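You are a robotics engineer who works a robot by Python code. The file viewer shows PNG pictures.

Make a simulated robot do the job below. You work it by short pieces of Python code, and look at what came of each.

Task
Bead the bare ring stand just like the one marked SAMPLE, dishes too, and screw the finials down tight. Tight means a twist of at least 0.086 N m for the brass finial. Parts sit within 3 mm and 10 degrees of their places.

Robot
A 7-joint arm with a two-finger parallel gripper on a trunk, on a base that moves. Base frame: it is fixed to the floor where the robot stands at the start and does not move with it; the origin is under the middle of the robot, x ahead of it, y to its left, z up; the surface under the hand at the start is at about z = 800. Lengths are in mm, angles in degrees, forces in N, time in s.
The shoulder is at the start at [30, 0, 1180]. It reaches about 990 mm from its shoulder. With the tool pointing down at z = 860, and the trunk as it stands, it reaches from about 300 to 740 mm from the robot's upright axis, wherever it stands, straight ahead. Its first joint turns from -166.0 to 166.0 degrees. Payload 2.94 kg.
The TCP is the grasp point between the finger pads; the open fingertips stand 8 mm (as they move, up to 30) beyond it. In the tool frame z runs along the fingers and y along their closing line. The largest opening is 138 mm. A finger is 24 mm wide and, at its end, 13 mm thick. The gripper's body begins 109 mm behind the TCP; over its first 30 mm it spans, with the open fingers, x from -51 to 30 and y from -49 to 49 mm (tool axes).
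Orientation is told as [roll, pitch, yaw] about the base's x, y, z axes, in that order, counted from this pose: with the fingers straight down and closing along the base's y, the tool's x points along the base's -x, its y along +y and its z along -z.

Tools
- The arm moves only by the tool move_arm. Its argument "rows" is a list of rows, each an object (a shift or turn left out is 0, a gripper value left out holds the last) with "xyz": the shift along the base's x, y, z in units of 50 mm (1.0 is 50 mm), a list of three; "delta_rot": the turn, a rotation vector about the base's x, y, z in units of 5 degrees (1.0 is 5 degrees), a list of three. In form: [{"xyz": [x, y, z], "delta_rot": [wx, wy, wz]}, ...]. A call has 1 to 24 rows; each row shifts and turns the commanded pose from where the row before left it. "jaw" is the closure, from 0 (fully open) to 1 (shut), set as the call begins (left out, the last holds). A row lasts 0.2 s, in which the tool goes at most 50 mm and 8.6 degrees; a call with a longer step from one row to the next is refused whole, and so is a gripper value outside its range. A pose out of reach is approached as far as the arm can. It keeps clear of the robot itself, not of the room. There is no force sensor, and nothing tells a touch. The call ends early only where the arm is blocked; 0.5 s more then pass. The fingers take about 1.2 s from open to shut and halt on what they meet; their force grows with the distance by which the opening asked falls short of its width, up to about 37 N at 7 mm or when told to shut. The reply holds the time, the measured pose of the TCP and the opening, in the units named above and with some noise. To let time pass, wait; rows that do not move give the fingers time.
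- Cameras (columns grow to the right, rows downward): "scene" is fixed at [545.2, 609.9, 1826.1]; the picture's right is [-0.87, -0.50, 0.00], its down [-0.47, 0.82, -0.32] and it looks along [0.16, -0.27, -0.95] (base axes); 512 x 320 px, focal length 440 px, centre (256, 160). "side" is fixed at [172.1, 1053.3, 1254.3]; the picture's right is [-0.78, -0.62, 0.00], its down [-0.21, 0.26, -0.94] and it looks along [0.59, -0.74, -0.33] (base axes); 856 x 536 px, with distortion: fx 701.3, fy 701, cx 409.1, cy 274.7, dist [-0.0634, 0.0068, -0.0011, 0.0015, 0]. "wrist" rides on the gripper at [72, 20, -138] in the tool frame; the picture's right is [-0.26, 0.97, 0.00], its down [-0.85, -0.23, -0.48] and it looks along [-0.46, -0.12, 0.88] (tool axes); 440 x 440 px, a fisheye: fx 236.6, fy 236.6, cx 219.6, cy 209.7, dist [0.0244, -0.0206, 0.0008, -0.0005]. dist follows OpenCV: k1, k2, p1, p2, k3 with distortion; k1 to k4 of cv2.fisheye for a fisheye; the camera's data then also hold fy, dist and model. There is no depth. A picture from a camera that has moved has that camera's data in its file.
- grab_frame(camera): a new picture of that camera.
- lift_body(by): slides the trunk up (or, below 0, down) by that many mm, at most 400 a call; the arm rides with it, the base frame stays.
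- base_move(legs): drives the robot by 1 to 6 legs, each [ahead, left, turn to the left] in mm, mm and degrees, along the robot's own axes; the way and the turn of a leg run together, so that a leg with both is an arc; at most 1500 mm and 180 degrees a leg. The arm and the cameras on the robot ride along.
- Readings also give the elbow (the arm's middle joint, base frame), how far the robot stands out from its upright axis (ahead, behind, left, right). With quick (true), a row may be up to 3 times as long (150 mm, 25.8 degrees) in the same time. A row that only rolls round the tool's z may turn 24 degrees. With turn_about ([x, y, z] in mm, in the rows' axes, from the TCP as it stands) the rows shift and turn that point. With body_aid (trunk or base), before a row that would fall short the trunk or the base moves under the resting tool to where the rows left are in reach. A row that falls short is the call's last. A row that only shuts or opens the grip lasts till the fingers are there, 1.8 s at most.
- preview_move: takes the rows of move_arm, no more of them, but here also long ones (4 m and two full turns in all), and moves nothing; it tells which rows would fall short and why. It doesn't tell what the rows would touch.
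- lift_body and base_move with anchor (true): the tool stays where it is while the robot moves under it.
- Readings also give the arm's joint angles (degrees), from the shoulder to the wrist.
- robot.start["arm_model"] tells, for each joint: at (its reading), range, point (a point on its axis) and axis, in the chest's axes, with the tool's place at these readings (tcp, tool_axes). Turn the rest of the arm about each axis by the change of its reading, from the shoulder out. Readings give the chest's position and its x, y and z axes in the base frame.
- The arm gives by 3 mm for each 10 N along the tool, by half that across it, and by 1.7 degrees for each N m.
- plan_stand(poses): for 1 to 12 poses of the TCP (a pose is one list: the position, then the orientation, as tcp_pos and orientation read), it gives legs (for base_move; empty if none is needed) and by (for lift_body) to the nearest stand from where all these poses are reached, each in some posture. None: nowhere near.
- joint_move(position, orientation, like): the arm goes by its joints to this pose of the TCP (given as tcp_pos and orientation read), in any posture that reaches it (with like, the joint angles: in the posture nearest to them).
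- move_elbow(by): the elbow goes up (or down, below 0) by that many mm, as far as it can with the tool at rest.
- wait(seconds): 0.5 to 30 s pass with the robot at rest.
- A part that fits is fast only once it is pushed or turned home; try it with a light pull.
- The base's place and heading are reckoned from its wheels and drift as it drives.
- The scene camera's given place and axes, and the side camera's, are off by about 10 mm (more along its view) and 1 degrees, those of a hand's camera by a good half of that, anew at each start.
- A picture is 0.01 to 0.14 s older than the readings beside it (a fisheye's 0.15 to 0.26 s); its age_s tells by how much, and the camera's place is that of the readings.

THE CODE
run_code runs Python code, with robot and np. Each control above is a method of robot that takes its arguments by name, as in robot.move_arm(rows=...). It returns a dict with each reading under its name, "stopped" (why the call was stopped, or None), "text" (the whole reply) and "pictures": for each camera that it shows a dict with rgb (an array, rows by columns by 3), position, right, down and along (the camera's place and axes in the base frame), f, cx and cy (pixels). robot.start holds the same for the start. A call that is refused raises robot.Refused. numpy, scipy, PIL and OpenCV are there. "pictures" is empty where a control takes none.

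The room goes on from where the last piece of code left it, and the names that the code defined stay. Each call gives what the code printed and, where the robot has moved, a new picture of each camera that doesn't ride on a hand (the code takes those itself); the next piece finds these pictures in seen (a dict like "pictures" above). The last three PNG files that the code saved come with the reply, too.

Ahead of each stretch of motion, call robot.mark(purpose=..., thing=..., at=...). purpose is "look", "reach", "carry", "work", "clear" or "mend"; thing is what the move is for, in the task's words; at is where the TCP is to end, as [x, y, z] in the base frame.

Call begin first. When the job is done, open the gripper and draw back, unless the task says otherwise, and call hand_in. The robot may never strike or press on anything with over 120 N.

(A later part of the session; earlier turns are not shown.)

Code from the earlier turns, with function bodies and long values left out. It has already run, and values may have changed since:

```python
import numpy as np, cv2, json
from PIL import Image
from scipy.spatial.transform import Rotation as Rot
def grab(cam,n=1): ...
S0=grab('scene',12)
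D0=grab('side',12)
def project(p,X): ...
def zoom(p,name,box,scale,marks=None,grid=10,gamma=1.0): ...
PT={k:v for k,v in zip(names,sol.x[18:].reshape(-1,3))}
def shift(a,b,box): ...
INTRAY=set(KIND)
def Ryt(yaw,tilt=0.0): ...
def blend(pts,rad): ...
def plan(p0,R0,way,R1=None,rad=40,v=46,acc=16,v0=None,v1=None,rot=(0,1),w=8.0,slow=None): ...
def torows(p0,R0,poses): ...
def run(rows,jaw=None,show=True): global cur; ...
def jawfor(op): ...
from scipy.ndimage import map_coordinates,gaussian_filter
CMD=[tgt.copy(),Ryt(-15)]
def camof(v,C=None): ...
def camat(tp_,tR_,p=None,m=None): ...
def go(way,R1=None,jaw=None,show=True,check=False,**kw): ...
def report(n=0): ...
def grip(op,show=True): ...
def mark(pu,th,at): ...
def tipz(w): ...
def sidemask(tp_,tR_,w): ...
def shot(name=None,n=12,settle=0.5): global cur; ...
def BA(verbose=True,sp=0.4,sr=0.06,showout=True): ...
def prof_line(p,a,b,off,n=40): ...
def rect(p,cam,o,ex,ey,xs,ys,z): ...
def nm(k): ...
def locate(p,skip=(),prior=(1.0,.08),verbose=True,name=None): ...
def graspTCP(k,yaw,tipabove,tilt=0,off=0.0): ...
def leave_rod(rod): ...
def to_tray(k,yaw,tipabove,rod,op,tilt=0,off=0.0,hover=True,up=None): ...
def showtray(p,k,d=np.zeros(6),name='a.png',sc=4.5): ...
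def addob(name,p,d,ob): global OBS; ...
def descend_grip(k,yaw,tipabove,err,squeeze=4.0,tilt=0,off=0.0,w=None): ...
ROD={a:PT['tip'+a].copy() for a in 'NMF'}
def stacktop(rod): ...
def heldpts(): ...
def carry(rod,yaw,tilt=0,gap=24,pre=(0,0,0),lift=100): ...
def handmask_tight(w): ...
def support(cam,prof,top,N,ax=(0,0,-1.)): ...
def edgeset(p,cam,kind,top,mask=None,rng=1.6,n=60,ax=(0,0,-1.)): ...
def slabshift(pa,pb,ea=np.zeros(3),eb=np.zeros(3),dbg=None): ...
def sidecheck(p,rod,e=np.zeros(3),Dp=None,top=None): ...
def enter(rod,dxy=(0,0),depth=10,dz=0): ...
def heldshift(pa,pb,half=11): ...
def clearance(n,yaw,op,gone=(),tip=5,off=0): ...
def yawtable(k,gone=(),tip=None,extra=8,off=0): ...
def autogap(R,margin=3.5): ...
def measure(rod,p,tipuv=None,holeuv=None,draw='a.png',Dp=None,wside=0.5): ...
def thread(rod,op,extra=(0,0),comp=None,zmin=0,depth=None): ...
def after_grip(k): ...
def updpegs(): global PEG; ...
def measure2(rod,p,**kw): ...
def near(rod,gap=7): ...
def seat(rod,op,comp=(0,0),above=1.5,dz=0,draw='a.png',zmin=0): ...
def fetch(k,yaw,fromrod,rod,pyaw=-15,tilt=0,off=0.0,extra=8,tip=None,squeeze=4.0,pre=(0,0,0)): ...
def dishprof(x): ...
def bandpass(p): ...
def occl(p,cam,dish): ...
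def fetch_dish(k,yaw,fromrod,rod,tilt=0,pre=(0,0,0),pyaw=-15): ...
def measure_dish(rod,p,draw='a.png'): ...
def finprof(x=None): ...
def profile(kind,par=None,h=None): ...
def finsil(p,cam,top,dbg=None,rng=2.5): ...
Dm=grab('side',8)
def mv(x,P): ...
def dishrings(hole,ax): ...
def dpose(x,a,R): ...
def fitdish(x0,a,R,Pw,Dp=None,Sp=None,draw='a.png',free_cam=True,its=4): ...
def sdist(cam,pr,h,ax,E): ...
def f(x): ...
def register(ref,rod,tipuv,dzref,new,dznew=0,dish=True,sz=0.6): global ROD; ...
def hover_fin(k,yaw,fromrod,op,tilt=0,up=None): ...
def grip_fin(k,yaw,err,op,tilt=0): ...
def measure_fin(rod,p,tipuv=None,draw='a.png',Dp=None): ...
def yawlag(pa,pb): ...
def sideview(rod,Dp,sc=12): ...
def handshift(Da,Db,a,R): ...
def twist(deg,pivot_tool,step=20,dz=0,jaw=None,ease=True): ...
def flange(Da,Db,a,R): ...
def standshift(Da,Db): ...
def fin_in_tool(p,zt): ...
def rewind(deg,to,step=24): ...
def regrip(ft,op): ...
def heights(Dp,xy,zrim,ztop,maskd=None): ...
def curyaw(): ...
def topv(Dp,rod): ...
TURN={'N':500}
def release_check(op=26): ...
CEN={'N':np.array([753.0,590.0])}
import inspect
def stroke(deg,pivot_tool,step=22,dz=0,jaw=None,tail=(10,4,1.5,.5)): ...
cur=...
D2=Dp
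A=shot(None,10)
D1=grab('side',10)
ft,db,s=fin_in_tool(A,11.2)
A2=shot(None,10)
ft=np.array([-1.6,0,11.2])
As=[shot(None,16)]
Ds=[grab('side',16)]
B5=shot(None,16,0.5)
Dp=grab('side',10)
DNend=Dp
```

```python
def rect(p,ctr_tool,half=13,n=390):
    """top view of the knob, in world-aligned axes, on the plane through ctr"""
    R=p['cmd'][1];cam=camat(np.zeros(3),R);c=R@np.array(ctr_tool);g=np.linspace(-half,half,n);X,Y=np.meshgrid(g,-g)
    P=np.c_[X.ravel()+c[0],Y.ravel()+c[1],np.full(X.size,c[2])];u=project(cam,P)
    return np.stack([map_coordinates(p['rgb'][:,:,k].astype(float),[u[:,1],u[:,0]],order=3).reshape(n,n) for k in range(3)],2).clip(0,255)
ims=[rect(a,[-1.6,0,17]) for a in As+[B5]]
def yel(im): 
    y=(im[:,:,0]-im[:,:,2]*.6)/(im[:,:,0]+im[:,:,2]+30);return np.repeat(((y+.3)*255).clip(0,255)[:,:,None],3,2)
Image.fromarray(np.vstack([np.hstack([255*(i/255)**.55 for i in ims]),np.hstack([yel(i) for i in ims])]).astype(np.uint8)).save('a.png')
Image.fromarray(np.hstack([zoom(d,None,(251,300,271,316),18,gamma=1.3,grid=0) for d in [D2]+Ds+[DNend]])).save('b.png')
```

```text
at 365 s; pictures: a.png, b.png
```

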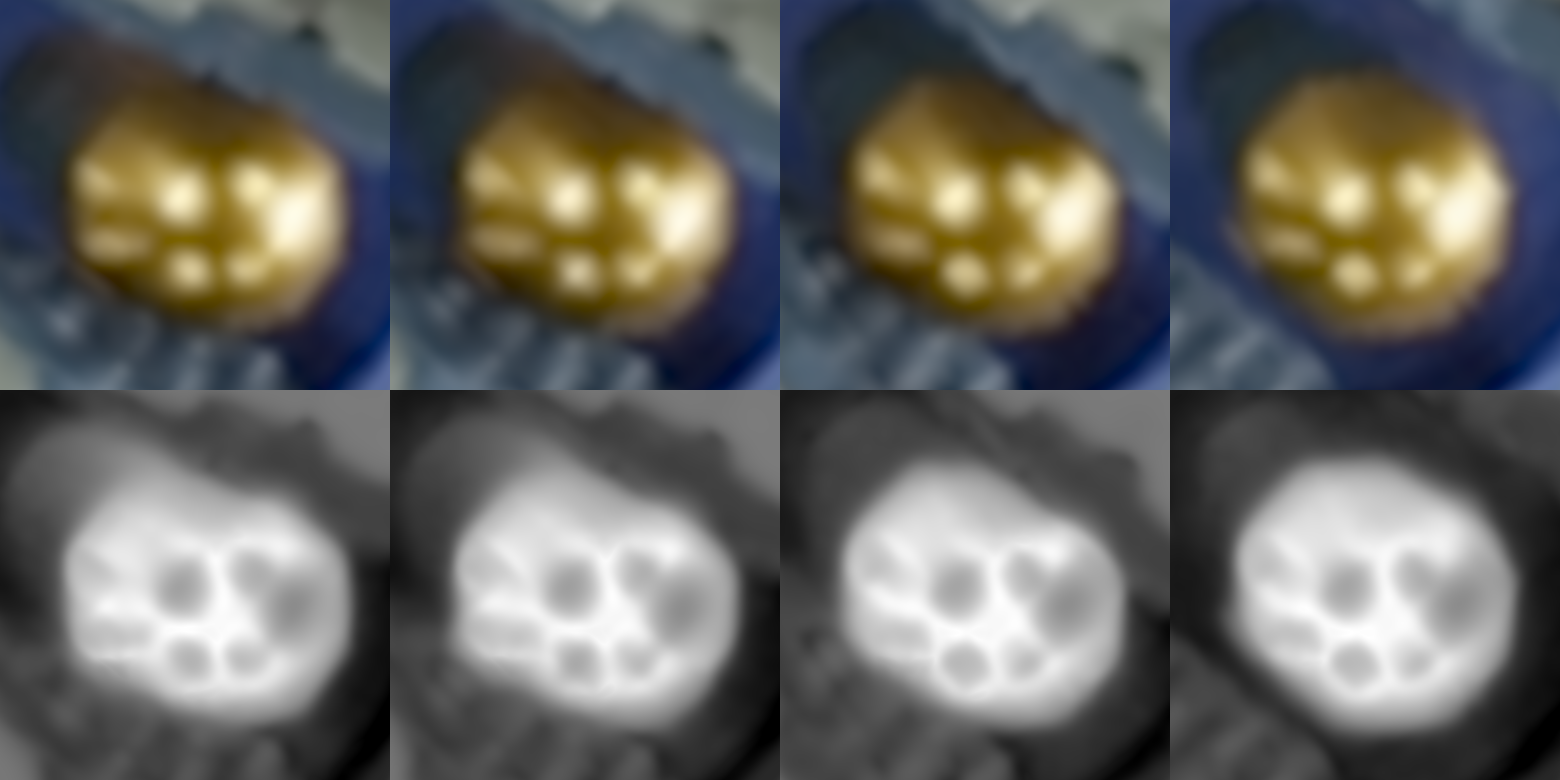

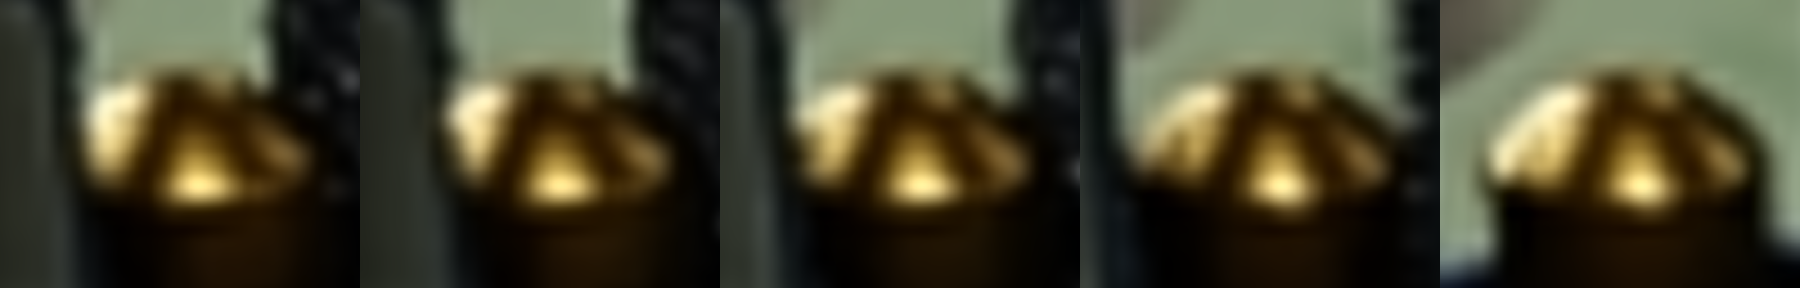

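```python
import matplotlib
def rimprof(p,ctr,angs):
    R=p['cmd'][1];cam=camat(np.zeros(3),R);c=R@np.array(ctr);rs=np.arange(5,12.5,.05);out=[]
    lin=(p['rgb'].astype(float)/255)
    f=(lin[:,:,0]-lin[:,:,2])/(lin[:,:,0]+lin[:,:,2]+.1)
    for a in np.radians(angs):
        u=project(cam,c+np.c_[rs*np.cos(a),rs*np.sin(a),0*rs]);v=map_coordinates(f,[u[:,1],u[:,0]],order=3)
        lo=v[-20:].mean();th=lo+.5*(0.25-lo);i=np.nonzero(v>th)[0];out.append(rs[i[-1]] if len(i) else np.nan)
    return np.array(out)
angs=np.arange(-180,180,3.)
W=Image.new('RGB',(1100,800),'white');from PIL import ImageDraw;dr=ImageDraw.Draw(W)
for j,(p,col) in enumerate(zip(As+[B5],['red','green','blue','black'])):
    r=rimprof(p,[-1.9,0.4,17],angs)
    dr.line([(550+a*3,150+j*170-(x-9)*100) for a,x in zip(angs,r) if np.isfinite(x)],fill=col,width=2)
for a in range(-180,181,15): dr.line([(550+a*3,0),(550+a*3,800)],fill=(220,220,220));dr.text((545+a*3,785),str(a),fill='black')
W.save('a.png')
```

```text
Traceback (most recent call last):
  File "code101", line 1, in <module>
    import matplotlib
ModuleNotFoundError: No module named 'matplotlib'
at 365 s; pictures: none, as the robot has not moved
```

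```python
def rimprof(p,ctr,angs):
    R=p['cmd'][1];cam=camat(np.zeros(3),R);c=R@np.array(ctr);rs=np.arange(5,12.5,.05);out=[]
    lin=(p['rgb'].astype(float)/255)
    f=(lin[:,:,0]-lin[:,:,2])/(lin[:,:,0]+lin[:,:,2]+.1)
    for a in np.radians(angs):
        u=project(cam,c+np.c_[rs*np.cos(a),rs*np.sin(a),0*rs]);v=map_coordinates(f,[u[:,1],u[:,0]],order=3)
        lo=v[-20:].mean();th=lo+.5*(0.25-lo);i=np.nonzero(v>th)[0];out.append(rs[i[-1]] if len(i) else np.nan)
    return np.array(out)
angs=np.arange(-180,180,3.)
from PIL import ImageDraw
W=Image.new('RGB',(1100,1000),'white');dr=ImageDraw.Draw(W)
for a in range(-180,181,15): dr.line([(550+a*3,0),(550+a*3,1000)],fill=(220,220,220));dr.text((545+a*3,985),str(a),fill='black')
for j,(p,col) in enumerate(zip(As+[B5],['red','green','blue','black'])):
    r=rimprof(p,[-2.2,0.2,17],angs)
    dr.line([(550+a*3,200+j*200-(x-9)*100) for a,x in zip(angs,r) if np.isfinite(x)],fill=col,width=2)
W.save('a.png')
```

```text
at 365 s; pictures: a.png
```

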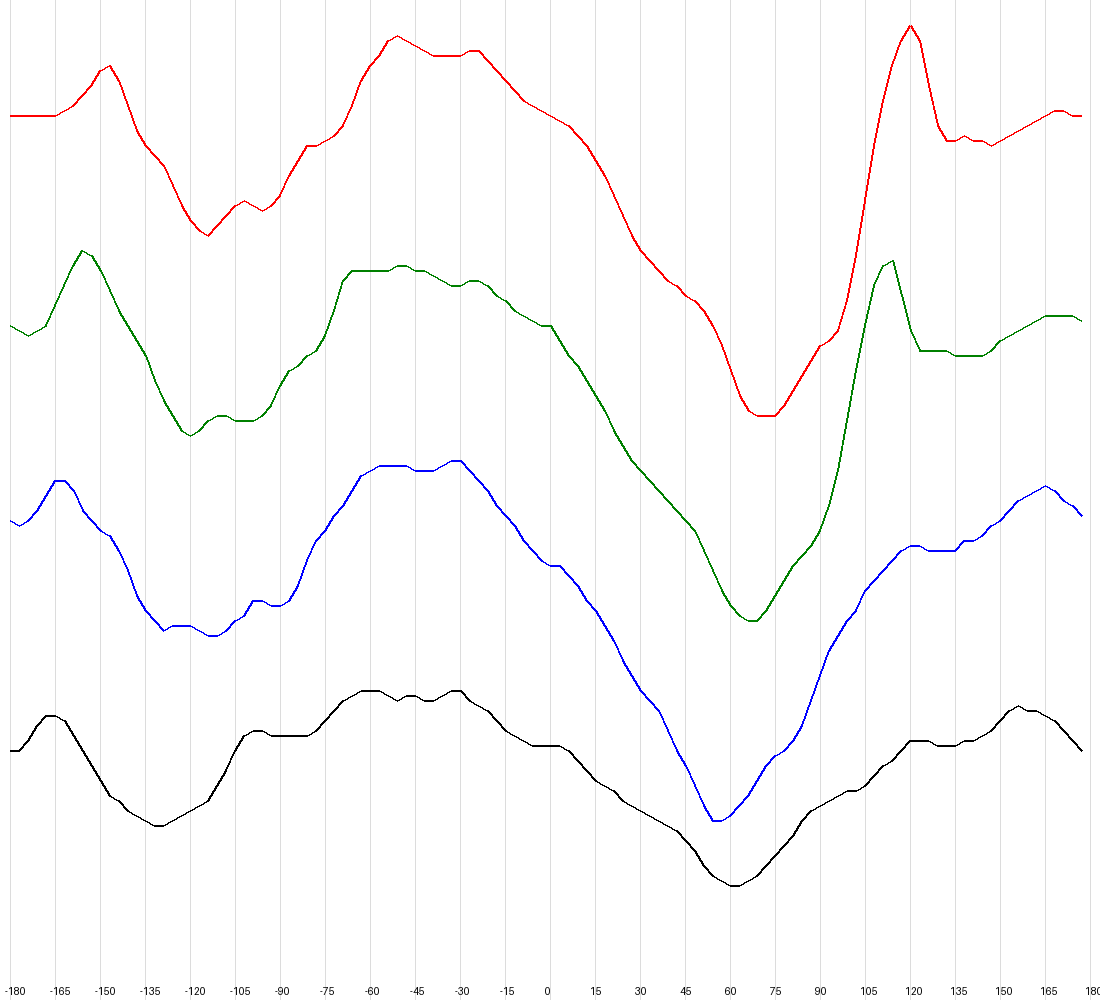

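```python
ft=np.array([-2.2,0.2,11.2])
mark('work','brass finial',CMD[0]);regrip(ft*[1,0,0],12.5);ft=np.zeros(3)
A6=shot(None,16);D6=grab('side',16)
As2=[A6];Ds2=[D6]
for st in (12,14):
    stroke(-st,[0,0,25],8,tail=(1.5,));TURN['N']+=st
    As2.append(shot(None,16));Ds2.append(grab('side',16));lg=yawlag(As2[0],As2[-1]);ss=standshift(Ds2[0],Ds2[-1])
    print('after twist',lg.round(2),cur['orientation'],round(curyaw(),1),cur['width'],'stand',ss)
    if abs(ss[0]).max()>.4: break
ims=[rect(a,[-0.3,0,17]) for a in As2]
Image.fromarray(np.hstack([255*(i/255)**.55 for i in ims]).astype(np.uint8)).save('a.png')
Image.fromarray(np.hstack([zoom(d,None,(251,300,271,316),18,gamma=1.3,grid=0) for d in [DNend]+Ds2])).save('b.png')
```

```text
t 365.6 rows 3 cmd [755.5 589.4 977.2] err [-1.3  0.3  0.2] [-0.1  0.1  0.2] w 17.5 q [-18  44 -11  80   9  56  42] chest [151.2, 485.5, 1181.3]
t 367.3 rows 3 cmd [755.5 589.4 977.2] err [-1.1 -1.3  0.9] [0.1 0.1 0.3] w 18.0 q [-19  44 -13  80  11  57  52] chest [151.5, 485.2, 1181.3]
after twist [-0.93 -0.01  1.4   0.28 -0.19  0.38] [0.0, 0.1, -49.7] -50.0 18.0 stand (array([ 0.01, -0.02], dtype=float32), array([ 0.01, -0.03], dtype=float32))
t 368.9 rows 4 cmd [755.5 589.4 977.2] err [-2.7 -0.3  1.5] [0.  0.2 0.5] w 18.0 q [-21  45 -16  80  14  57  65] chest [151.5, 485.3, 1181.3]
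after twist [1.19 0.19 1.01 0.38 0.11 0.1 ] [-0.1, 0.2, -63.7] -64.0 18.0 stand (array([-0.15,  0.05], dtype=float32), array([-0.67,  0.24], dtype=float32))
at 369 s; pictures: scene, side, a.png, b.png
```

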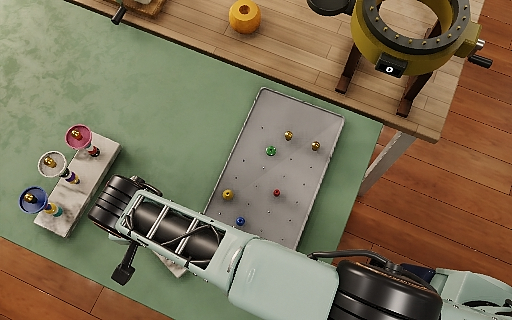

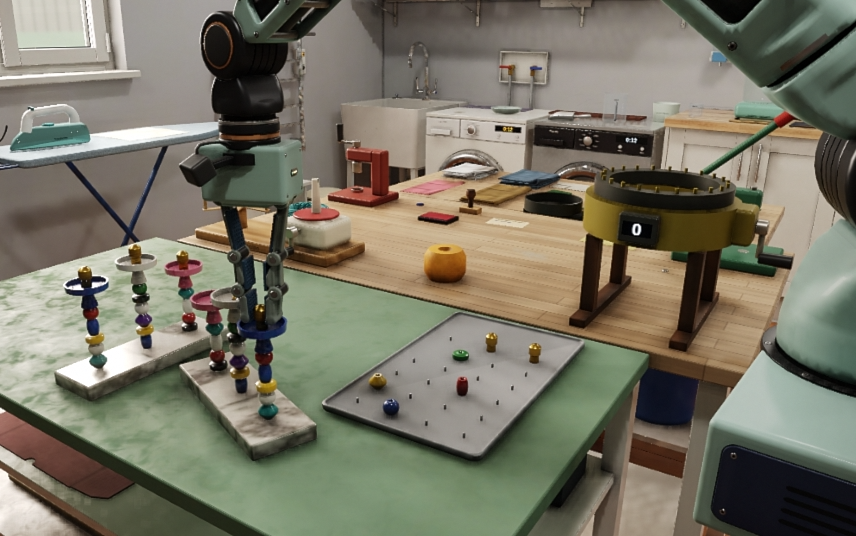

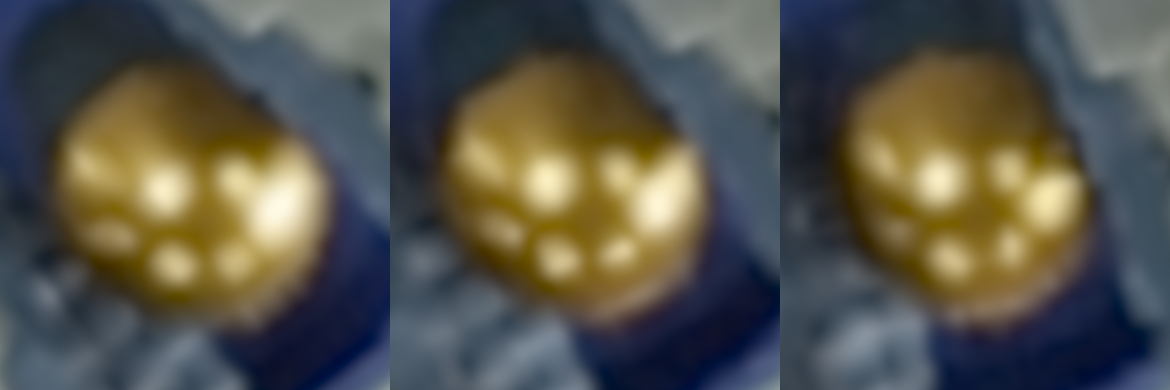

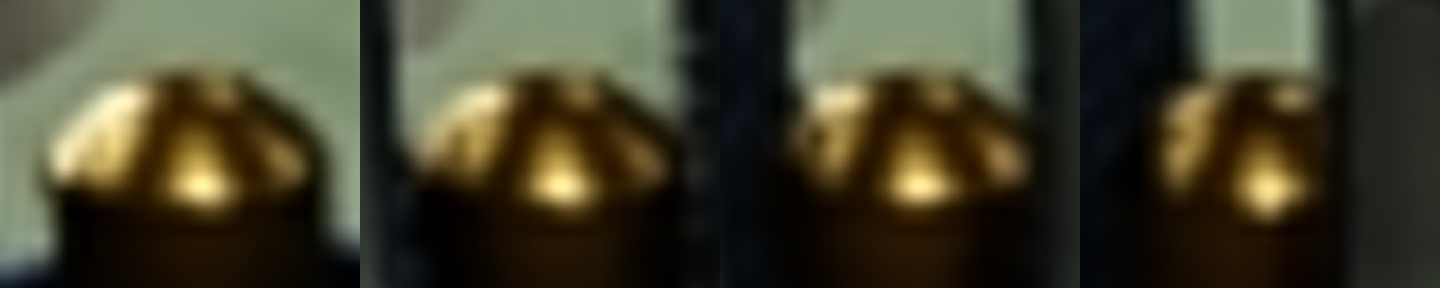

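```python
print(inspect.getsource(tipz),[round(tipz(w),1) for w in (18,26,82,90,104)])
print(CEN, )
def prev(poses):
    return robot.preview_move(rows=torows(CMD[0],CMD[1],poses))['text']
for Fx in [(872,588),(868,588),(876,588)]:
    p=np.r_[Fx,962.]
    for y0,y1 in [(165,-150)]:
        poses=[(CMD[0]+[0,0,60],CMD[1])]+[(np.array([800,580,1040.]),Ryt(y)) for y in np.linspace(curyaw(),y0,4)[1:]]+[(p+[0,0,40],Ryt(y0)),(p,Ryt(y0))]+[(p,Ryt(y)) for y in np.linspace(y0,y1,15)[1:]]
        print(Fx,np.hypot(Fx[0]-181.4,Fx[1]-485.3).round(1),prev(poses)[:600])
```

```text
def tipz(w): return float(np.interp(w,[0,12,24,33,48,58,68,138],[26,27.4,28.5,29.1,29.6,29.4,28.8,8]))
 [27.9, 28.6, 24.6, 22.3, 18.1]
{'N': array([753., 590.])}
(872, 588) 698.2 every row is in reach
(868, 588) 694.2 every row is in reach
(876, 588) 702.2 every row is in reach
at 369 s; pictures: scene, side
```

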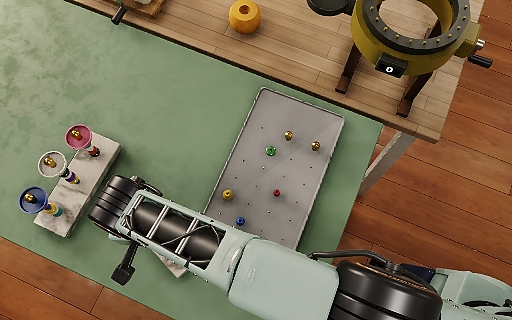

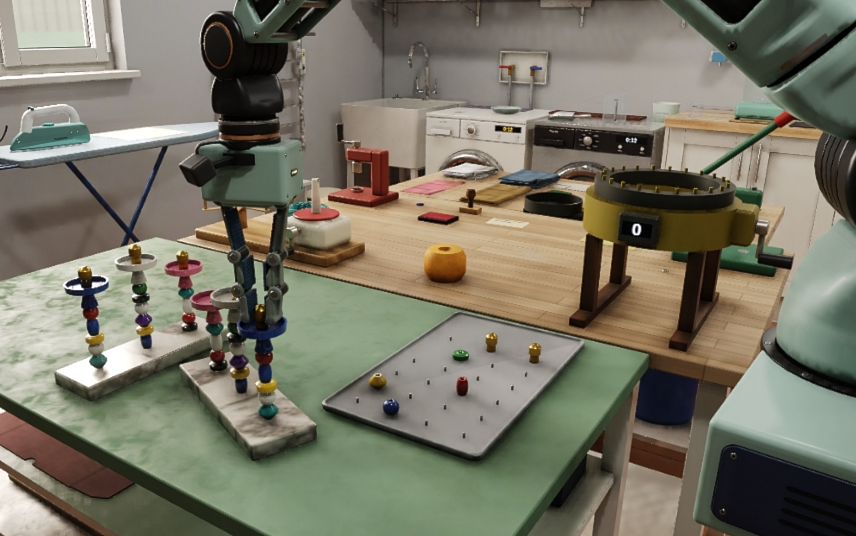

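```python
print({k:v.round(1) for k,v in PT.items() if 'tip' in k})
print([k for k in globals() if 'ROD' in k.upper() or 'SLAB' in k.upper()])
Dp=grab('side',10);Sp=grab('scene',5)
cd=camof('D')
e=(ROD['F']-ROD['N'])[:2];e/=np.linalg.norm(e);n_=np.array([-e[1],e[0]]);C=ROD['M'][:2]
def slab(C,hd,z=819.7,L=124.5,Wd=41):
    e=np.array([np.cos(np.radians(hd)),np.sin(np.radians(hd))]);n=np.array([-e[1],e[0]])
    c=[C+a*L*e+b*Wd*n for a,b in((-1,-1),(-1,1),(1,1),(1,-1))]
    return np.array([np.r_[c[i]+(c[(i+1)%4]-c[i])*t,z] for i in range(4) for t in np.linspace(0,1,12,endpoint=False)])
hd=np.degrees(np.arctan2(e[1],e[0]));print(hd,C)
zoom(Dp,'a.png',(160,330,340,470),6,marks=project(cd,slab(C,hd)),grid=0)
zoom(D0,'b.png',(140,330,340,470),5,marks=project(cd,slab(np.array([828,599.]),-2.4)),grid=0)
zoom(S0,'c.png',(90,170,230,300),7,marks=np.vstack([project(camof('S'),slab(np.array([828,599.]),-2.4)),project(camof('S'),slab(np.array([791,592.]),-2.4))]),grid=0)
```

```text
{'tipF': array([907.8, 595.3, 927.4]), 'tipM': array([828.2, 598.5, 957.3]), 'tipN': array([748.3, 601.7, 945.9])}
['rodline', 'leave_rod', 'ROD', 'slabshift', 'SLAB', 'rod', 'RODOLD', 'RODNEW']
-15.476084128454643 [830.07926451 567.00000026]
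at 369 s; pictures: a.png, b.png, c.png
```

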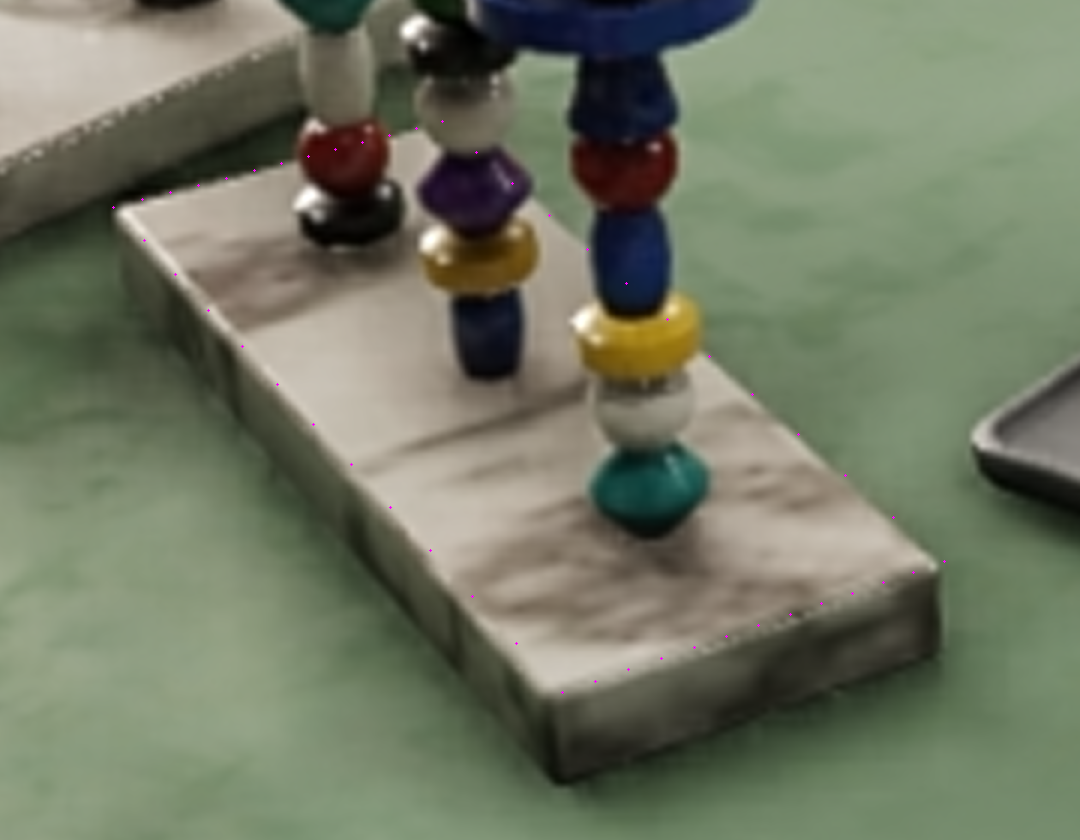

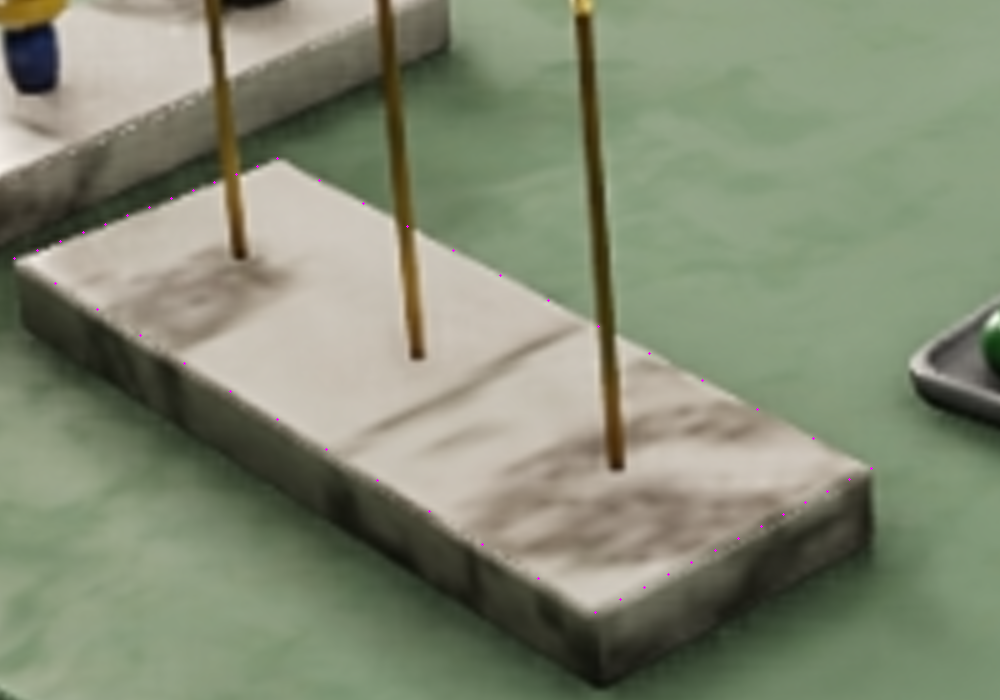

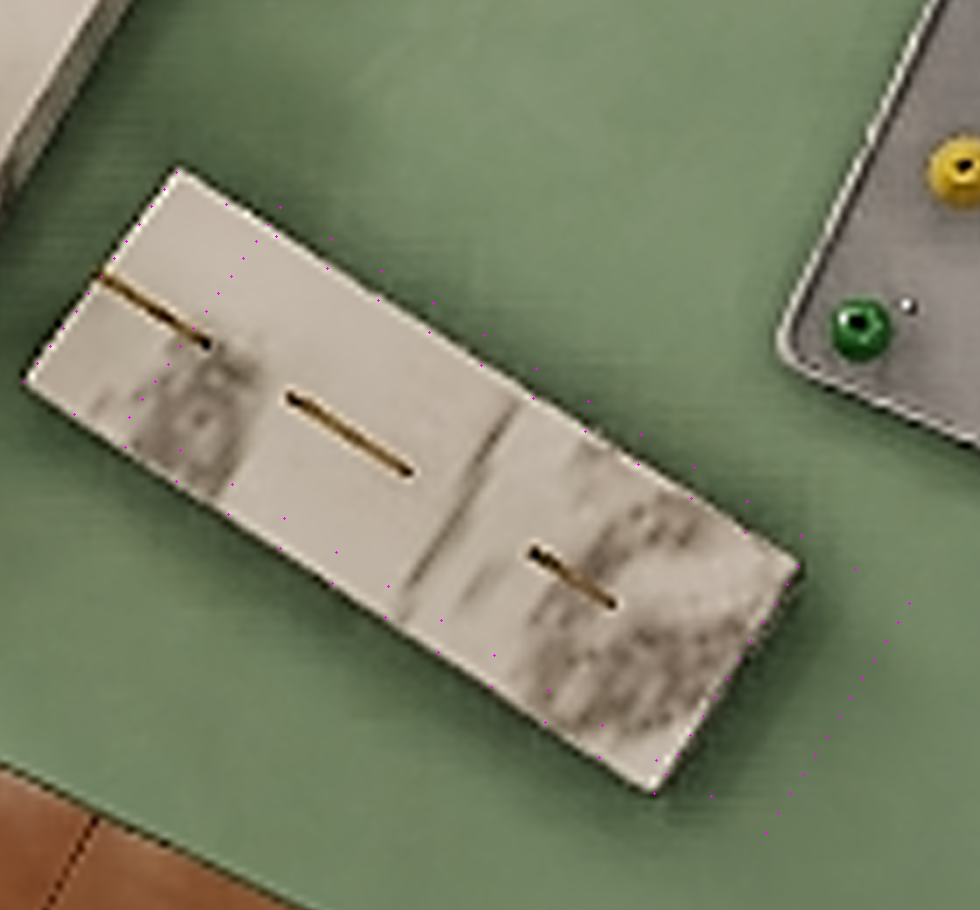

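```python
Cs=np.array([830.2,567.7]);hd=-15.8;TAU=33
def slabgrip(C,hd,inset=22,low=803.8):
    R=Ryt(hd,TAU);e=np.array([np.cos(np.radians(hd)),np.sin(np.radians(hd))])
    tip=np.r_[C-(124.5-inset)*e,low+12*np.sin(np.radians(TAU))]
    return tip-R[:,2]*tipz(82),R
g,Rg=slabgrip(Cs,hd);pre=g-Rg[:,2]*42;print(g,pre,Rg[:,2])
mark('clear','brass finial',CMD[0]+[0,0,35]);grip(26,show=False)
mark('reach','ring stand',g)
up=CMD[0]+[0,0,52];via=pre-Rg[:,2]*55+[0,0,25]
poses=plan(CMD[0],CMD[1],[up,via,pre],Rg,rad=[(22,45),(45,40)],rot=(30,-30),slow=[(0,12,12)])
for p,R in poses:
    body=p+R@np.array([-51,0,-109]);tip=p+R[:,2]*24
    print(p.round(0),'body edge',body.round(0),'tip',tip.round(0),np.round(np.degrees(np.arccos(-R[2,2])),0))
go([up,via,pre],Rg,jaw=jawfor(104),rad=[(22,45),(45,40)],rot=(30,-30),slow=[(0,12,12)],check=True)
P=shot('slabpre',12);cam=camat(*P['cmd'])
zoom(P,'a.png',(90,90,350,350),4,gamma=.9,marks=project(cam,slab(Cs,hd)),grid=20)
```

```text
[718.65978081 599.26270059 831.00051121] [696.64919867 605.49106754 866.22467507] [ 0.52406148 -0.14829445 -0.83867057]
[756. 589. 987.] body edge [ 778.  544. 1096.] tip [756. 589. 963.] 0.0
[ 756.  589. 1002.] body edge [ 778.  544. 1111.] tip [756. 589. 978.] 0.0
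[ 746.  592. 1015.] body edge [ 767.  552. 1127.] tip [747. 591. 991.] 3.0
[ 730.  597. 1002.] body edge [ 748.  564. 1117.] tip [732. 595. 978.] 8.0
[715. 601. 987.] body edge [ 730.  575. 1104.] tip [719. 598. 964.] 12.0
[701. 605. 972.] body edge [ 711.  586. 1090.] tip [707. 601. 949.] 16.0
[688. 608. 956.] body edge [ 692.  597. 1075.] tip [695. 605. 933.] 20.0
[679. 610. 936.] body edge [ 678.  605. 1056.] tip [689. 607. 914.] 25.0
[679. 611. 915.] body edge [ 670.  610. 1035.] tip [690. 607. 894.] 29.0
[685. 609. 895.] body edge [ 669.  613. 1014.] tip [697. 605. 875.] 33.0
[693. 607. 875.] body edge [677. 611. 994.] tip [706. 603. 855.] 33.0
[697. 605. 866.] body edge [681. 610. 985.] tip [709. 602. 846.] 33.0
t 373.7 rows 12 cmd [696.6 605.5 866.2] err [-2.5 -0.5 -0.1] [-0.2 -0.1  0.2] w 104.1 q [-54  50 -36 120 -14  -8  65] chest [151.4, 485.3, 1181.3]
at 374 s; pictures: scene, side, a.png
```

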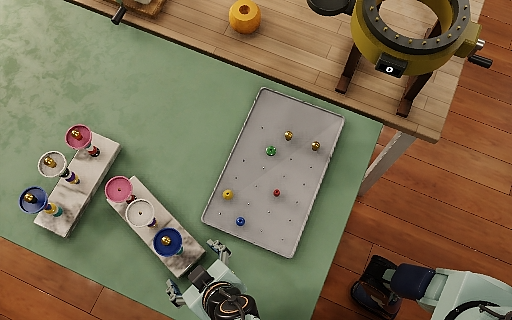

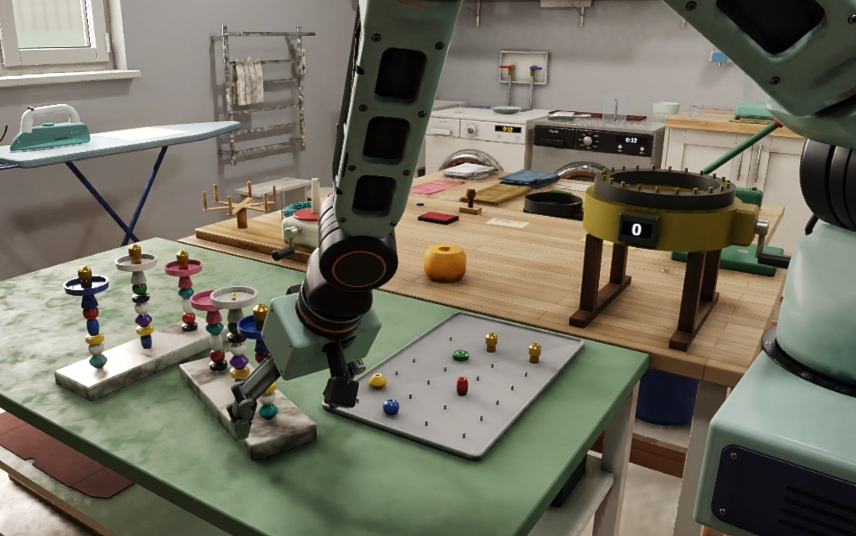

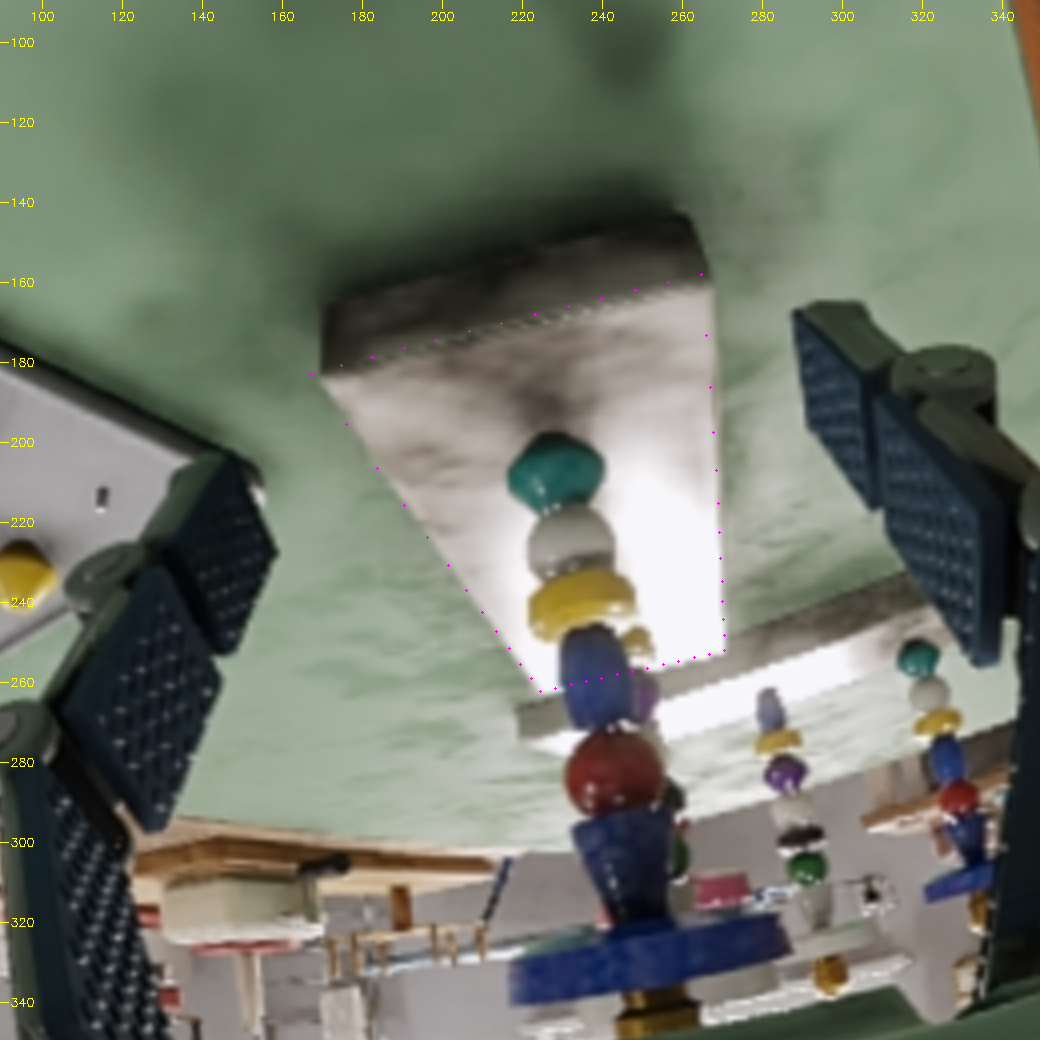

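```python
g2=g+[0.5,1.5,0]
Ct=np.array([792.5,592.5]);hdt=-2.4
gt,Rt=slabgrip(Ct,hdt);gt=gt+[0.5,1.5,0]
print(prev([(g2,Rg)]+[(g2+(gt-g2)*f,Ryt(hd+(hdt-hd)*f,TAU)) for f in(.33,.66,1)]+[(gt-Rt[:,2]*50,Rt)]))
mark('reach','ring stand',g2)
go([g2],v=14,acc=8)
A=shot(None,8,0.5);Dp=grab('side',5)
zoom(A,'a.png',(90,90,350,350),4,gamma=.9,marks=project(camat(*A['cmd']),slab(Cs,hd)),grid=20)
zoom(Dp,'b.png',(200,290,400,480),5,gamma=.8,grid=0)
```

```text
every row is in reach
t 375.4 rows 4 cmd [719.2 600.8 831. ] err [-1.8 -1.8 -0.1] [-0.1 -0.1  0.1] w 104.1 q [-50  56 -33 115 -14  -9  65] chest [151.4, 485.2, 1181.3]
at 376 s; pictures: scene, side, a.png, b.png
```

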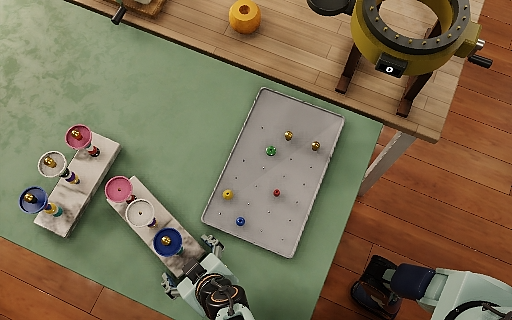

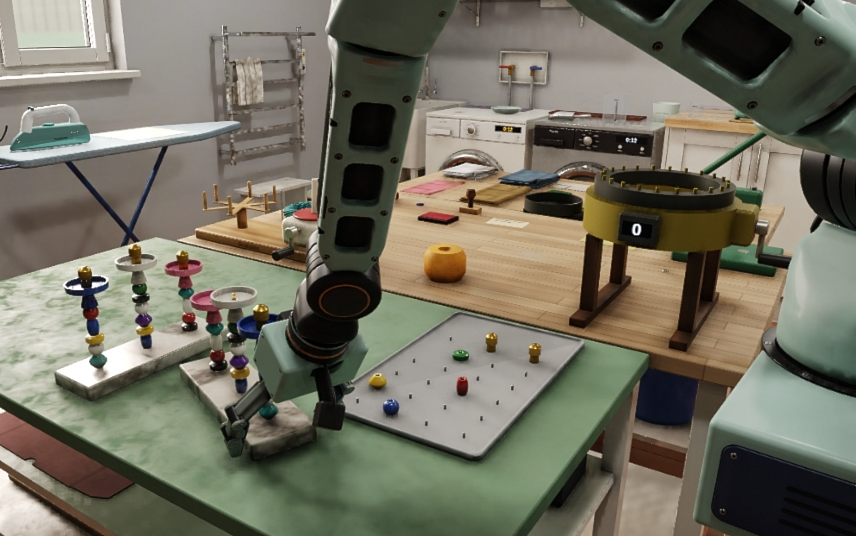

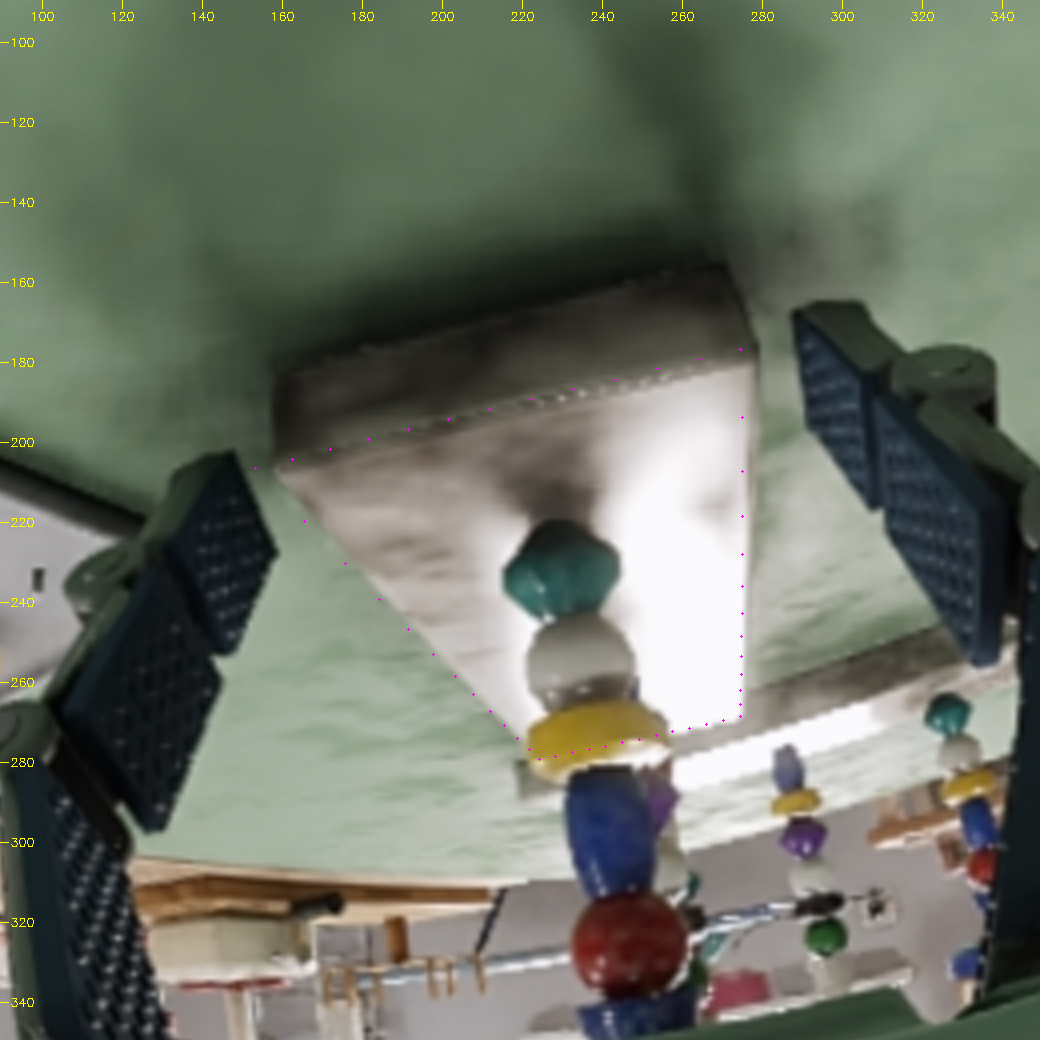

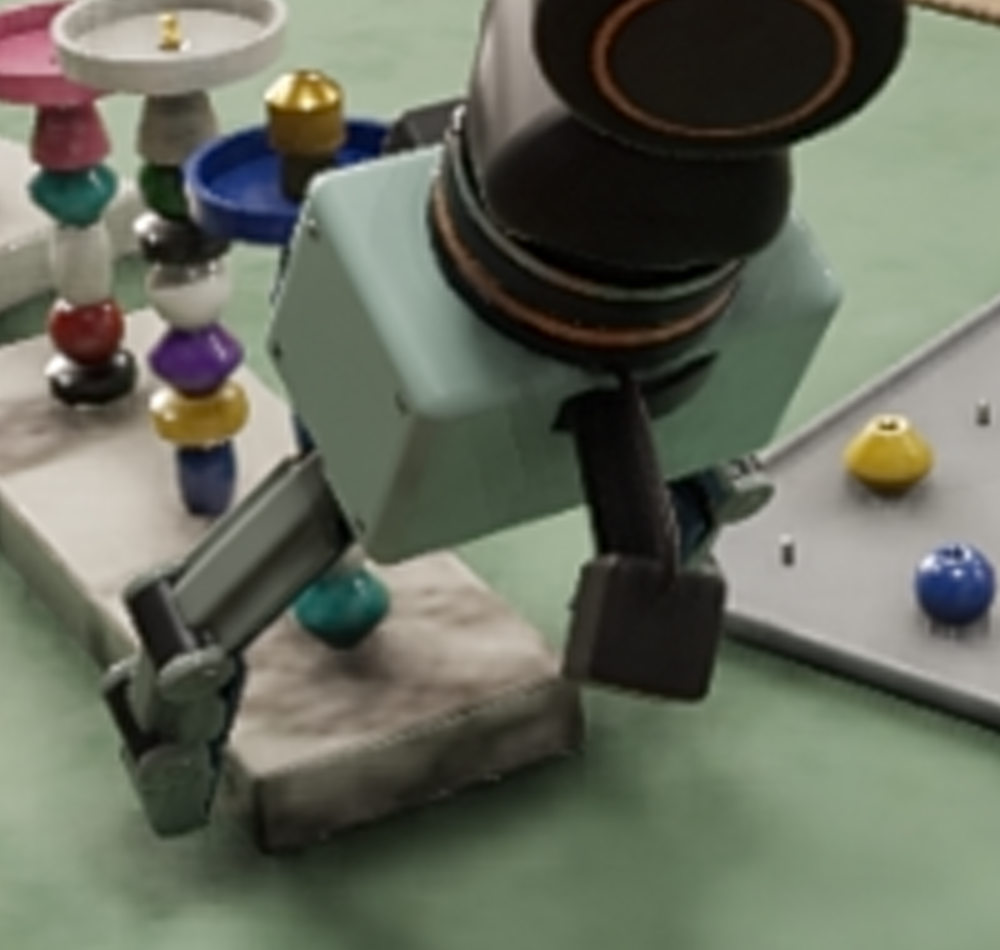

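```python
mark('reach','ring stand',CMD[0]);D_a=Dp
d=np.array([.4,1.2,0]);run([{'xyz':list(map(float,d/50))},{'xyz':[0,0,0]},{'xyz':[0,0,0]}],jawfor(72),show=False);CMD[0]=CMD[0]+d;report(3)
A=shot(None,8,0.5);Dp=grab('side',5);print(cur['width'],standshift(D_a,Dp))
Image.fromarray(np.hstack([zoom(A,None,(110,120,330,300),4,gamma=.9,marks=project(camat(*A['cmd']),slab(Cs,hd)),grid=20),zoom(Dp,None,(200,300,360,480),4,gamma=.8,grid=0)])).save('a.png')
```

```text
t 376.8 rows 3 cmd [719.6 602.  831. ] err [-1.3 -1.5 -0.3] [-0.2 -0.1  0.1] w 85.1 q [-50  56 -33 115 -14  -9  65] chest [151.3, 485.2, 1181.3]
85.1 (array([-0.03,  0.01], dtype=float32), array([ 4.26, -1.21], dtype=float32))
at 377 s; pictures: scene, side, a.png
```

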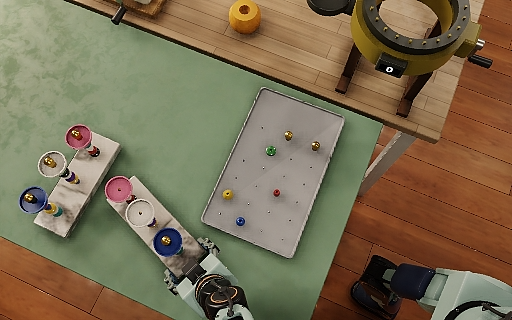

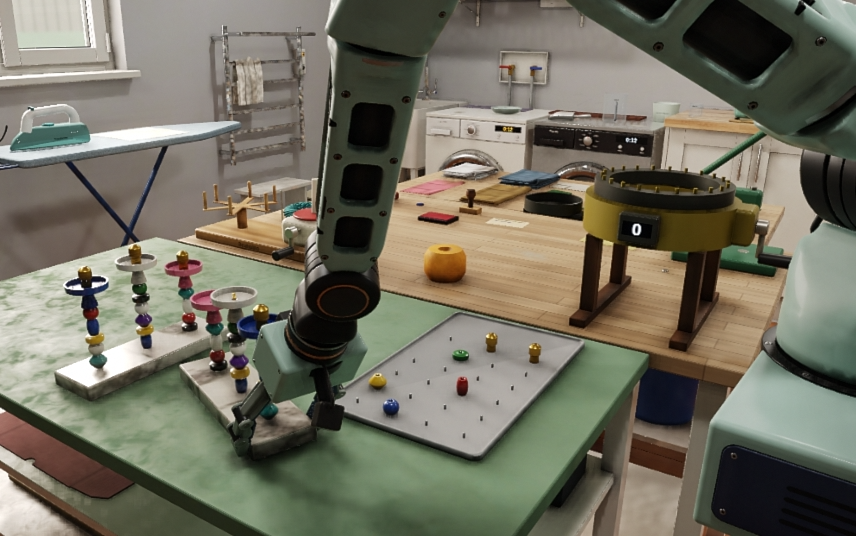

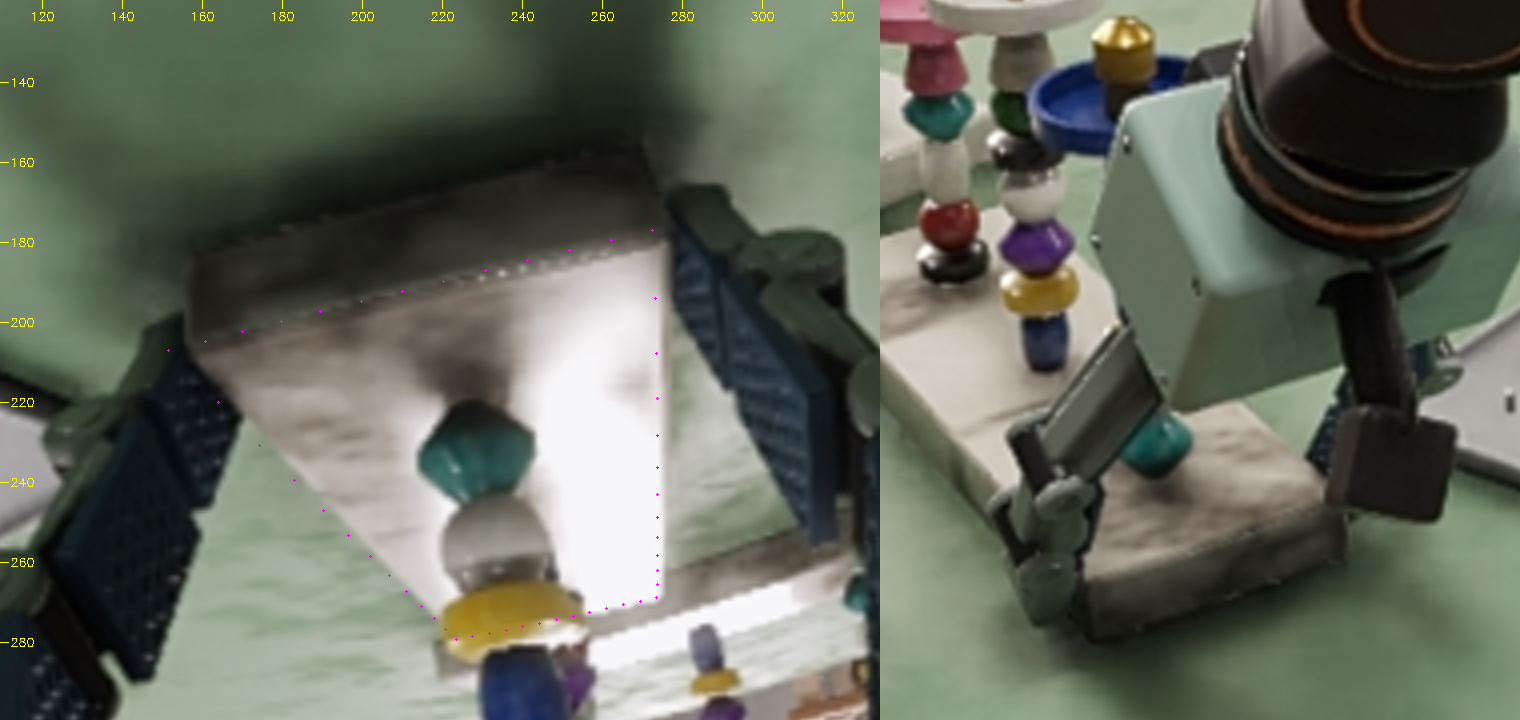

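```python
def rigid(p,R,C0,h0,C1,h1):
    Rz=Rot.from_euler('z',h1-h0,degrees=True).as_matrix();return np.r_[C1,p[2]]+Rz@(p-np.r_[C0,p[2]]),Rz@R
p1,R1=rigid(CMD[0],CMD[1],Cs,hd,Ct,hdt+0.8);print(p1)
mark('mend','ring stand',p1)
go([p1],R1,v=8,acc=3,v0=2,v1=1.5,check=True)
A=shot(None,8,0.5);Dp=grab('side',8);Sp=grab('scene',8)
Image.fromarray(np.hstack([zoom(Sp,None,(90,170,230,300),6,marks=np.vstack([project(camof('S'),slab(Ct,hdt))]),grid=0),zoom(Dp,None,(160,290,360,485),4,gamma=.8,grid=0,marks=project(cd,slab(Ct,hdt)))])).save('a.png')
zoom(A,'b.png',(110,120,330,300),4,gamma=.9,marks=project(camat(*A['cmd']),slab(Ct,hdt)),grid=20)
```

```text
[676.83546048 598.57495282 831.00051121]
t 378.8 rows 7 cmd [676.8 598.6 831. ] err [ 2.  -2.2  0.3] [ 0.1 -0.5 -1.2] w 85.1 q [-51  55 -35 126 -18 -24  58] chest [151.9, 485.0, 1181.3]
at 379 s; pictures: scene, side, a.png, b.png
```

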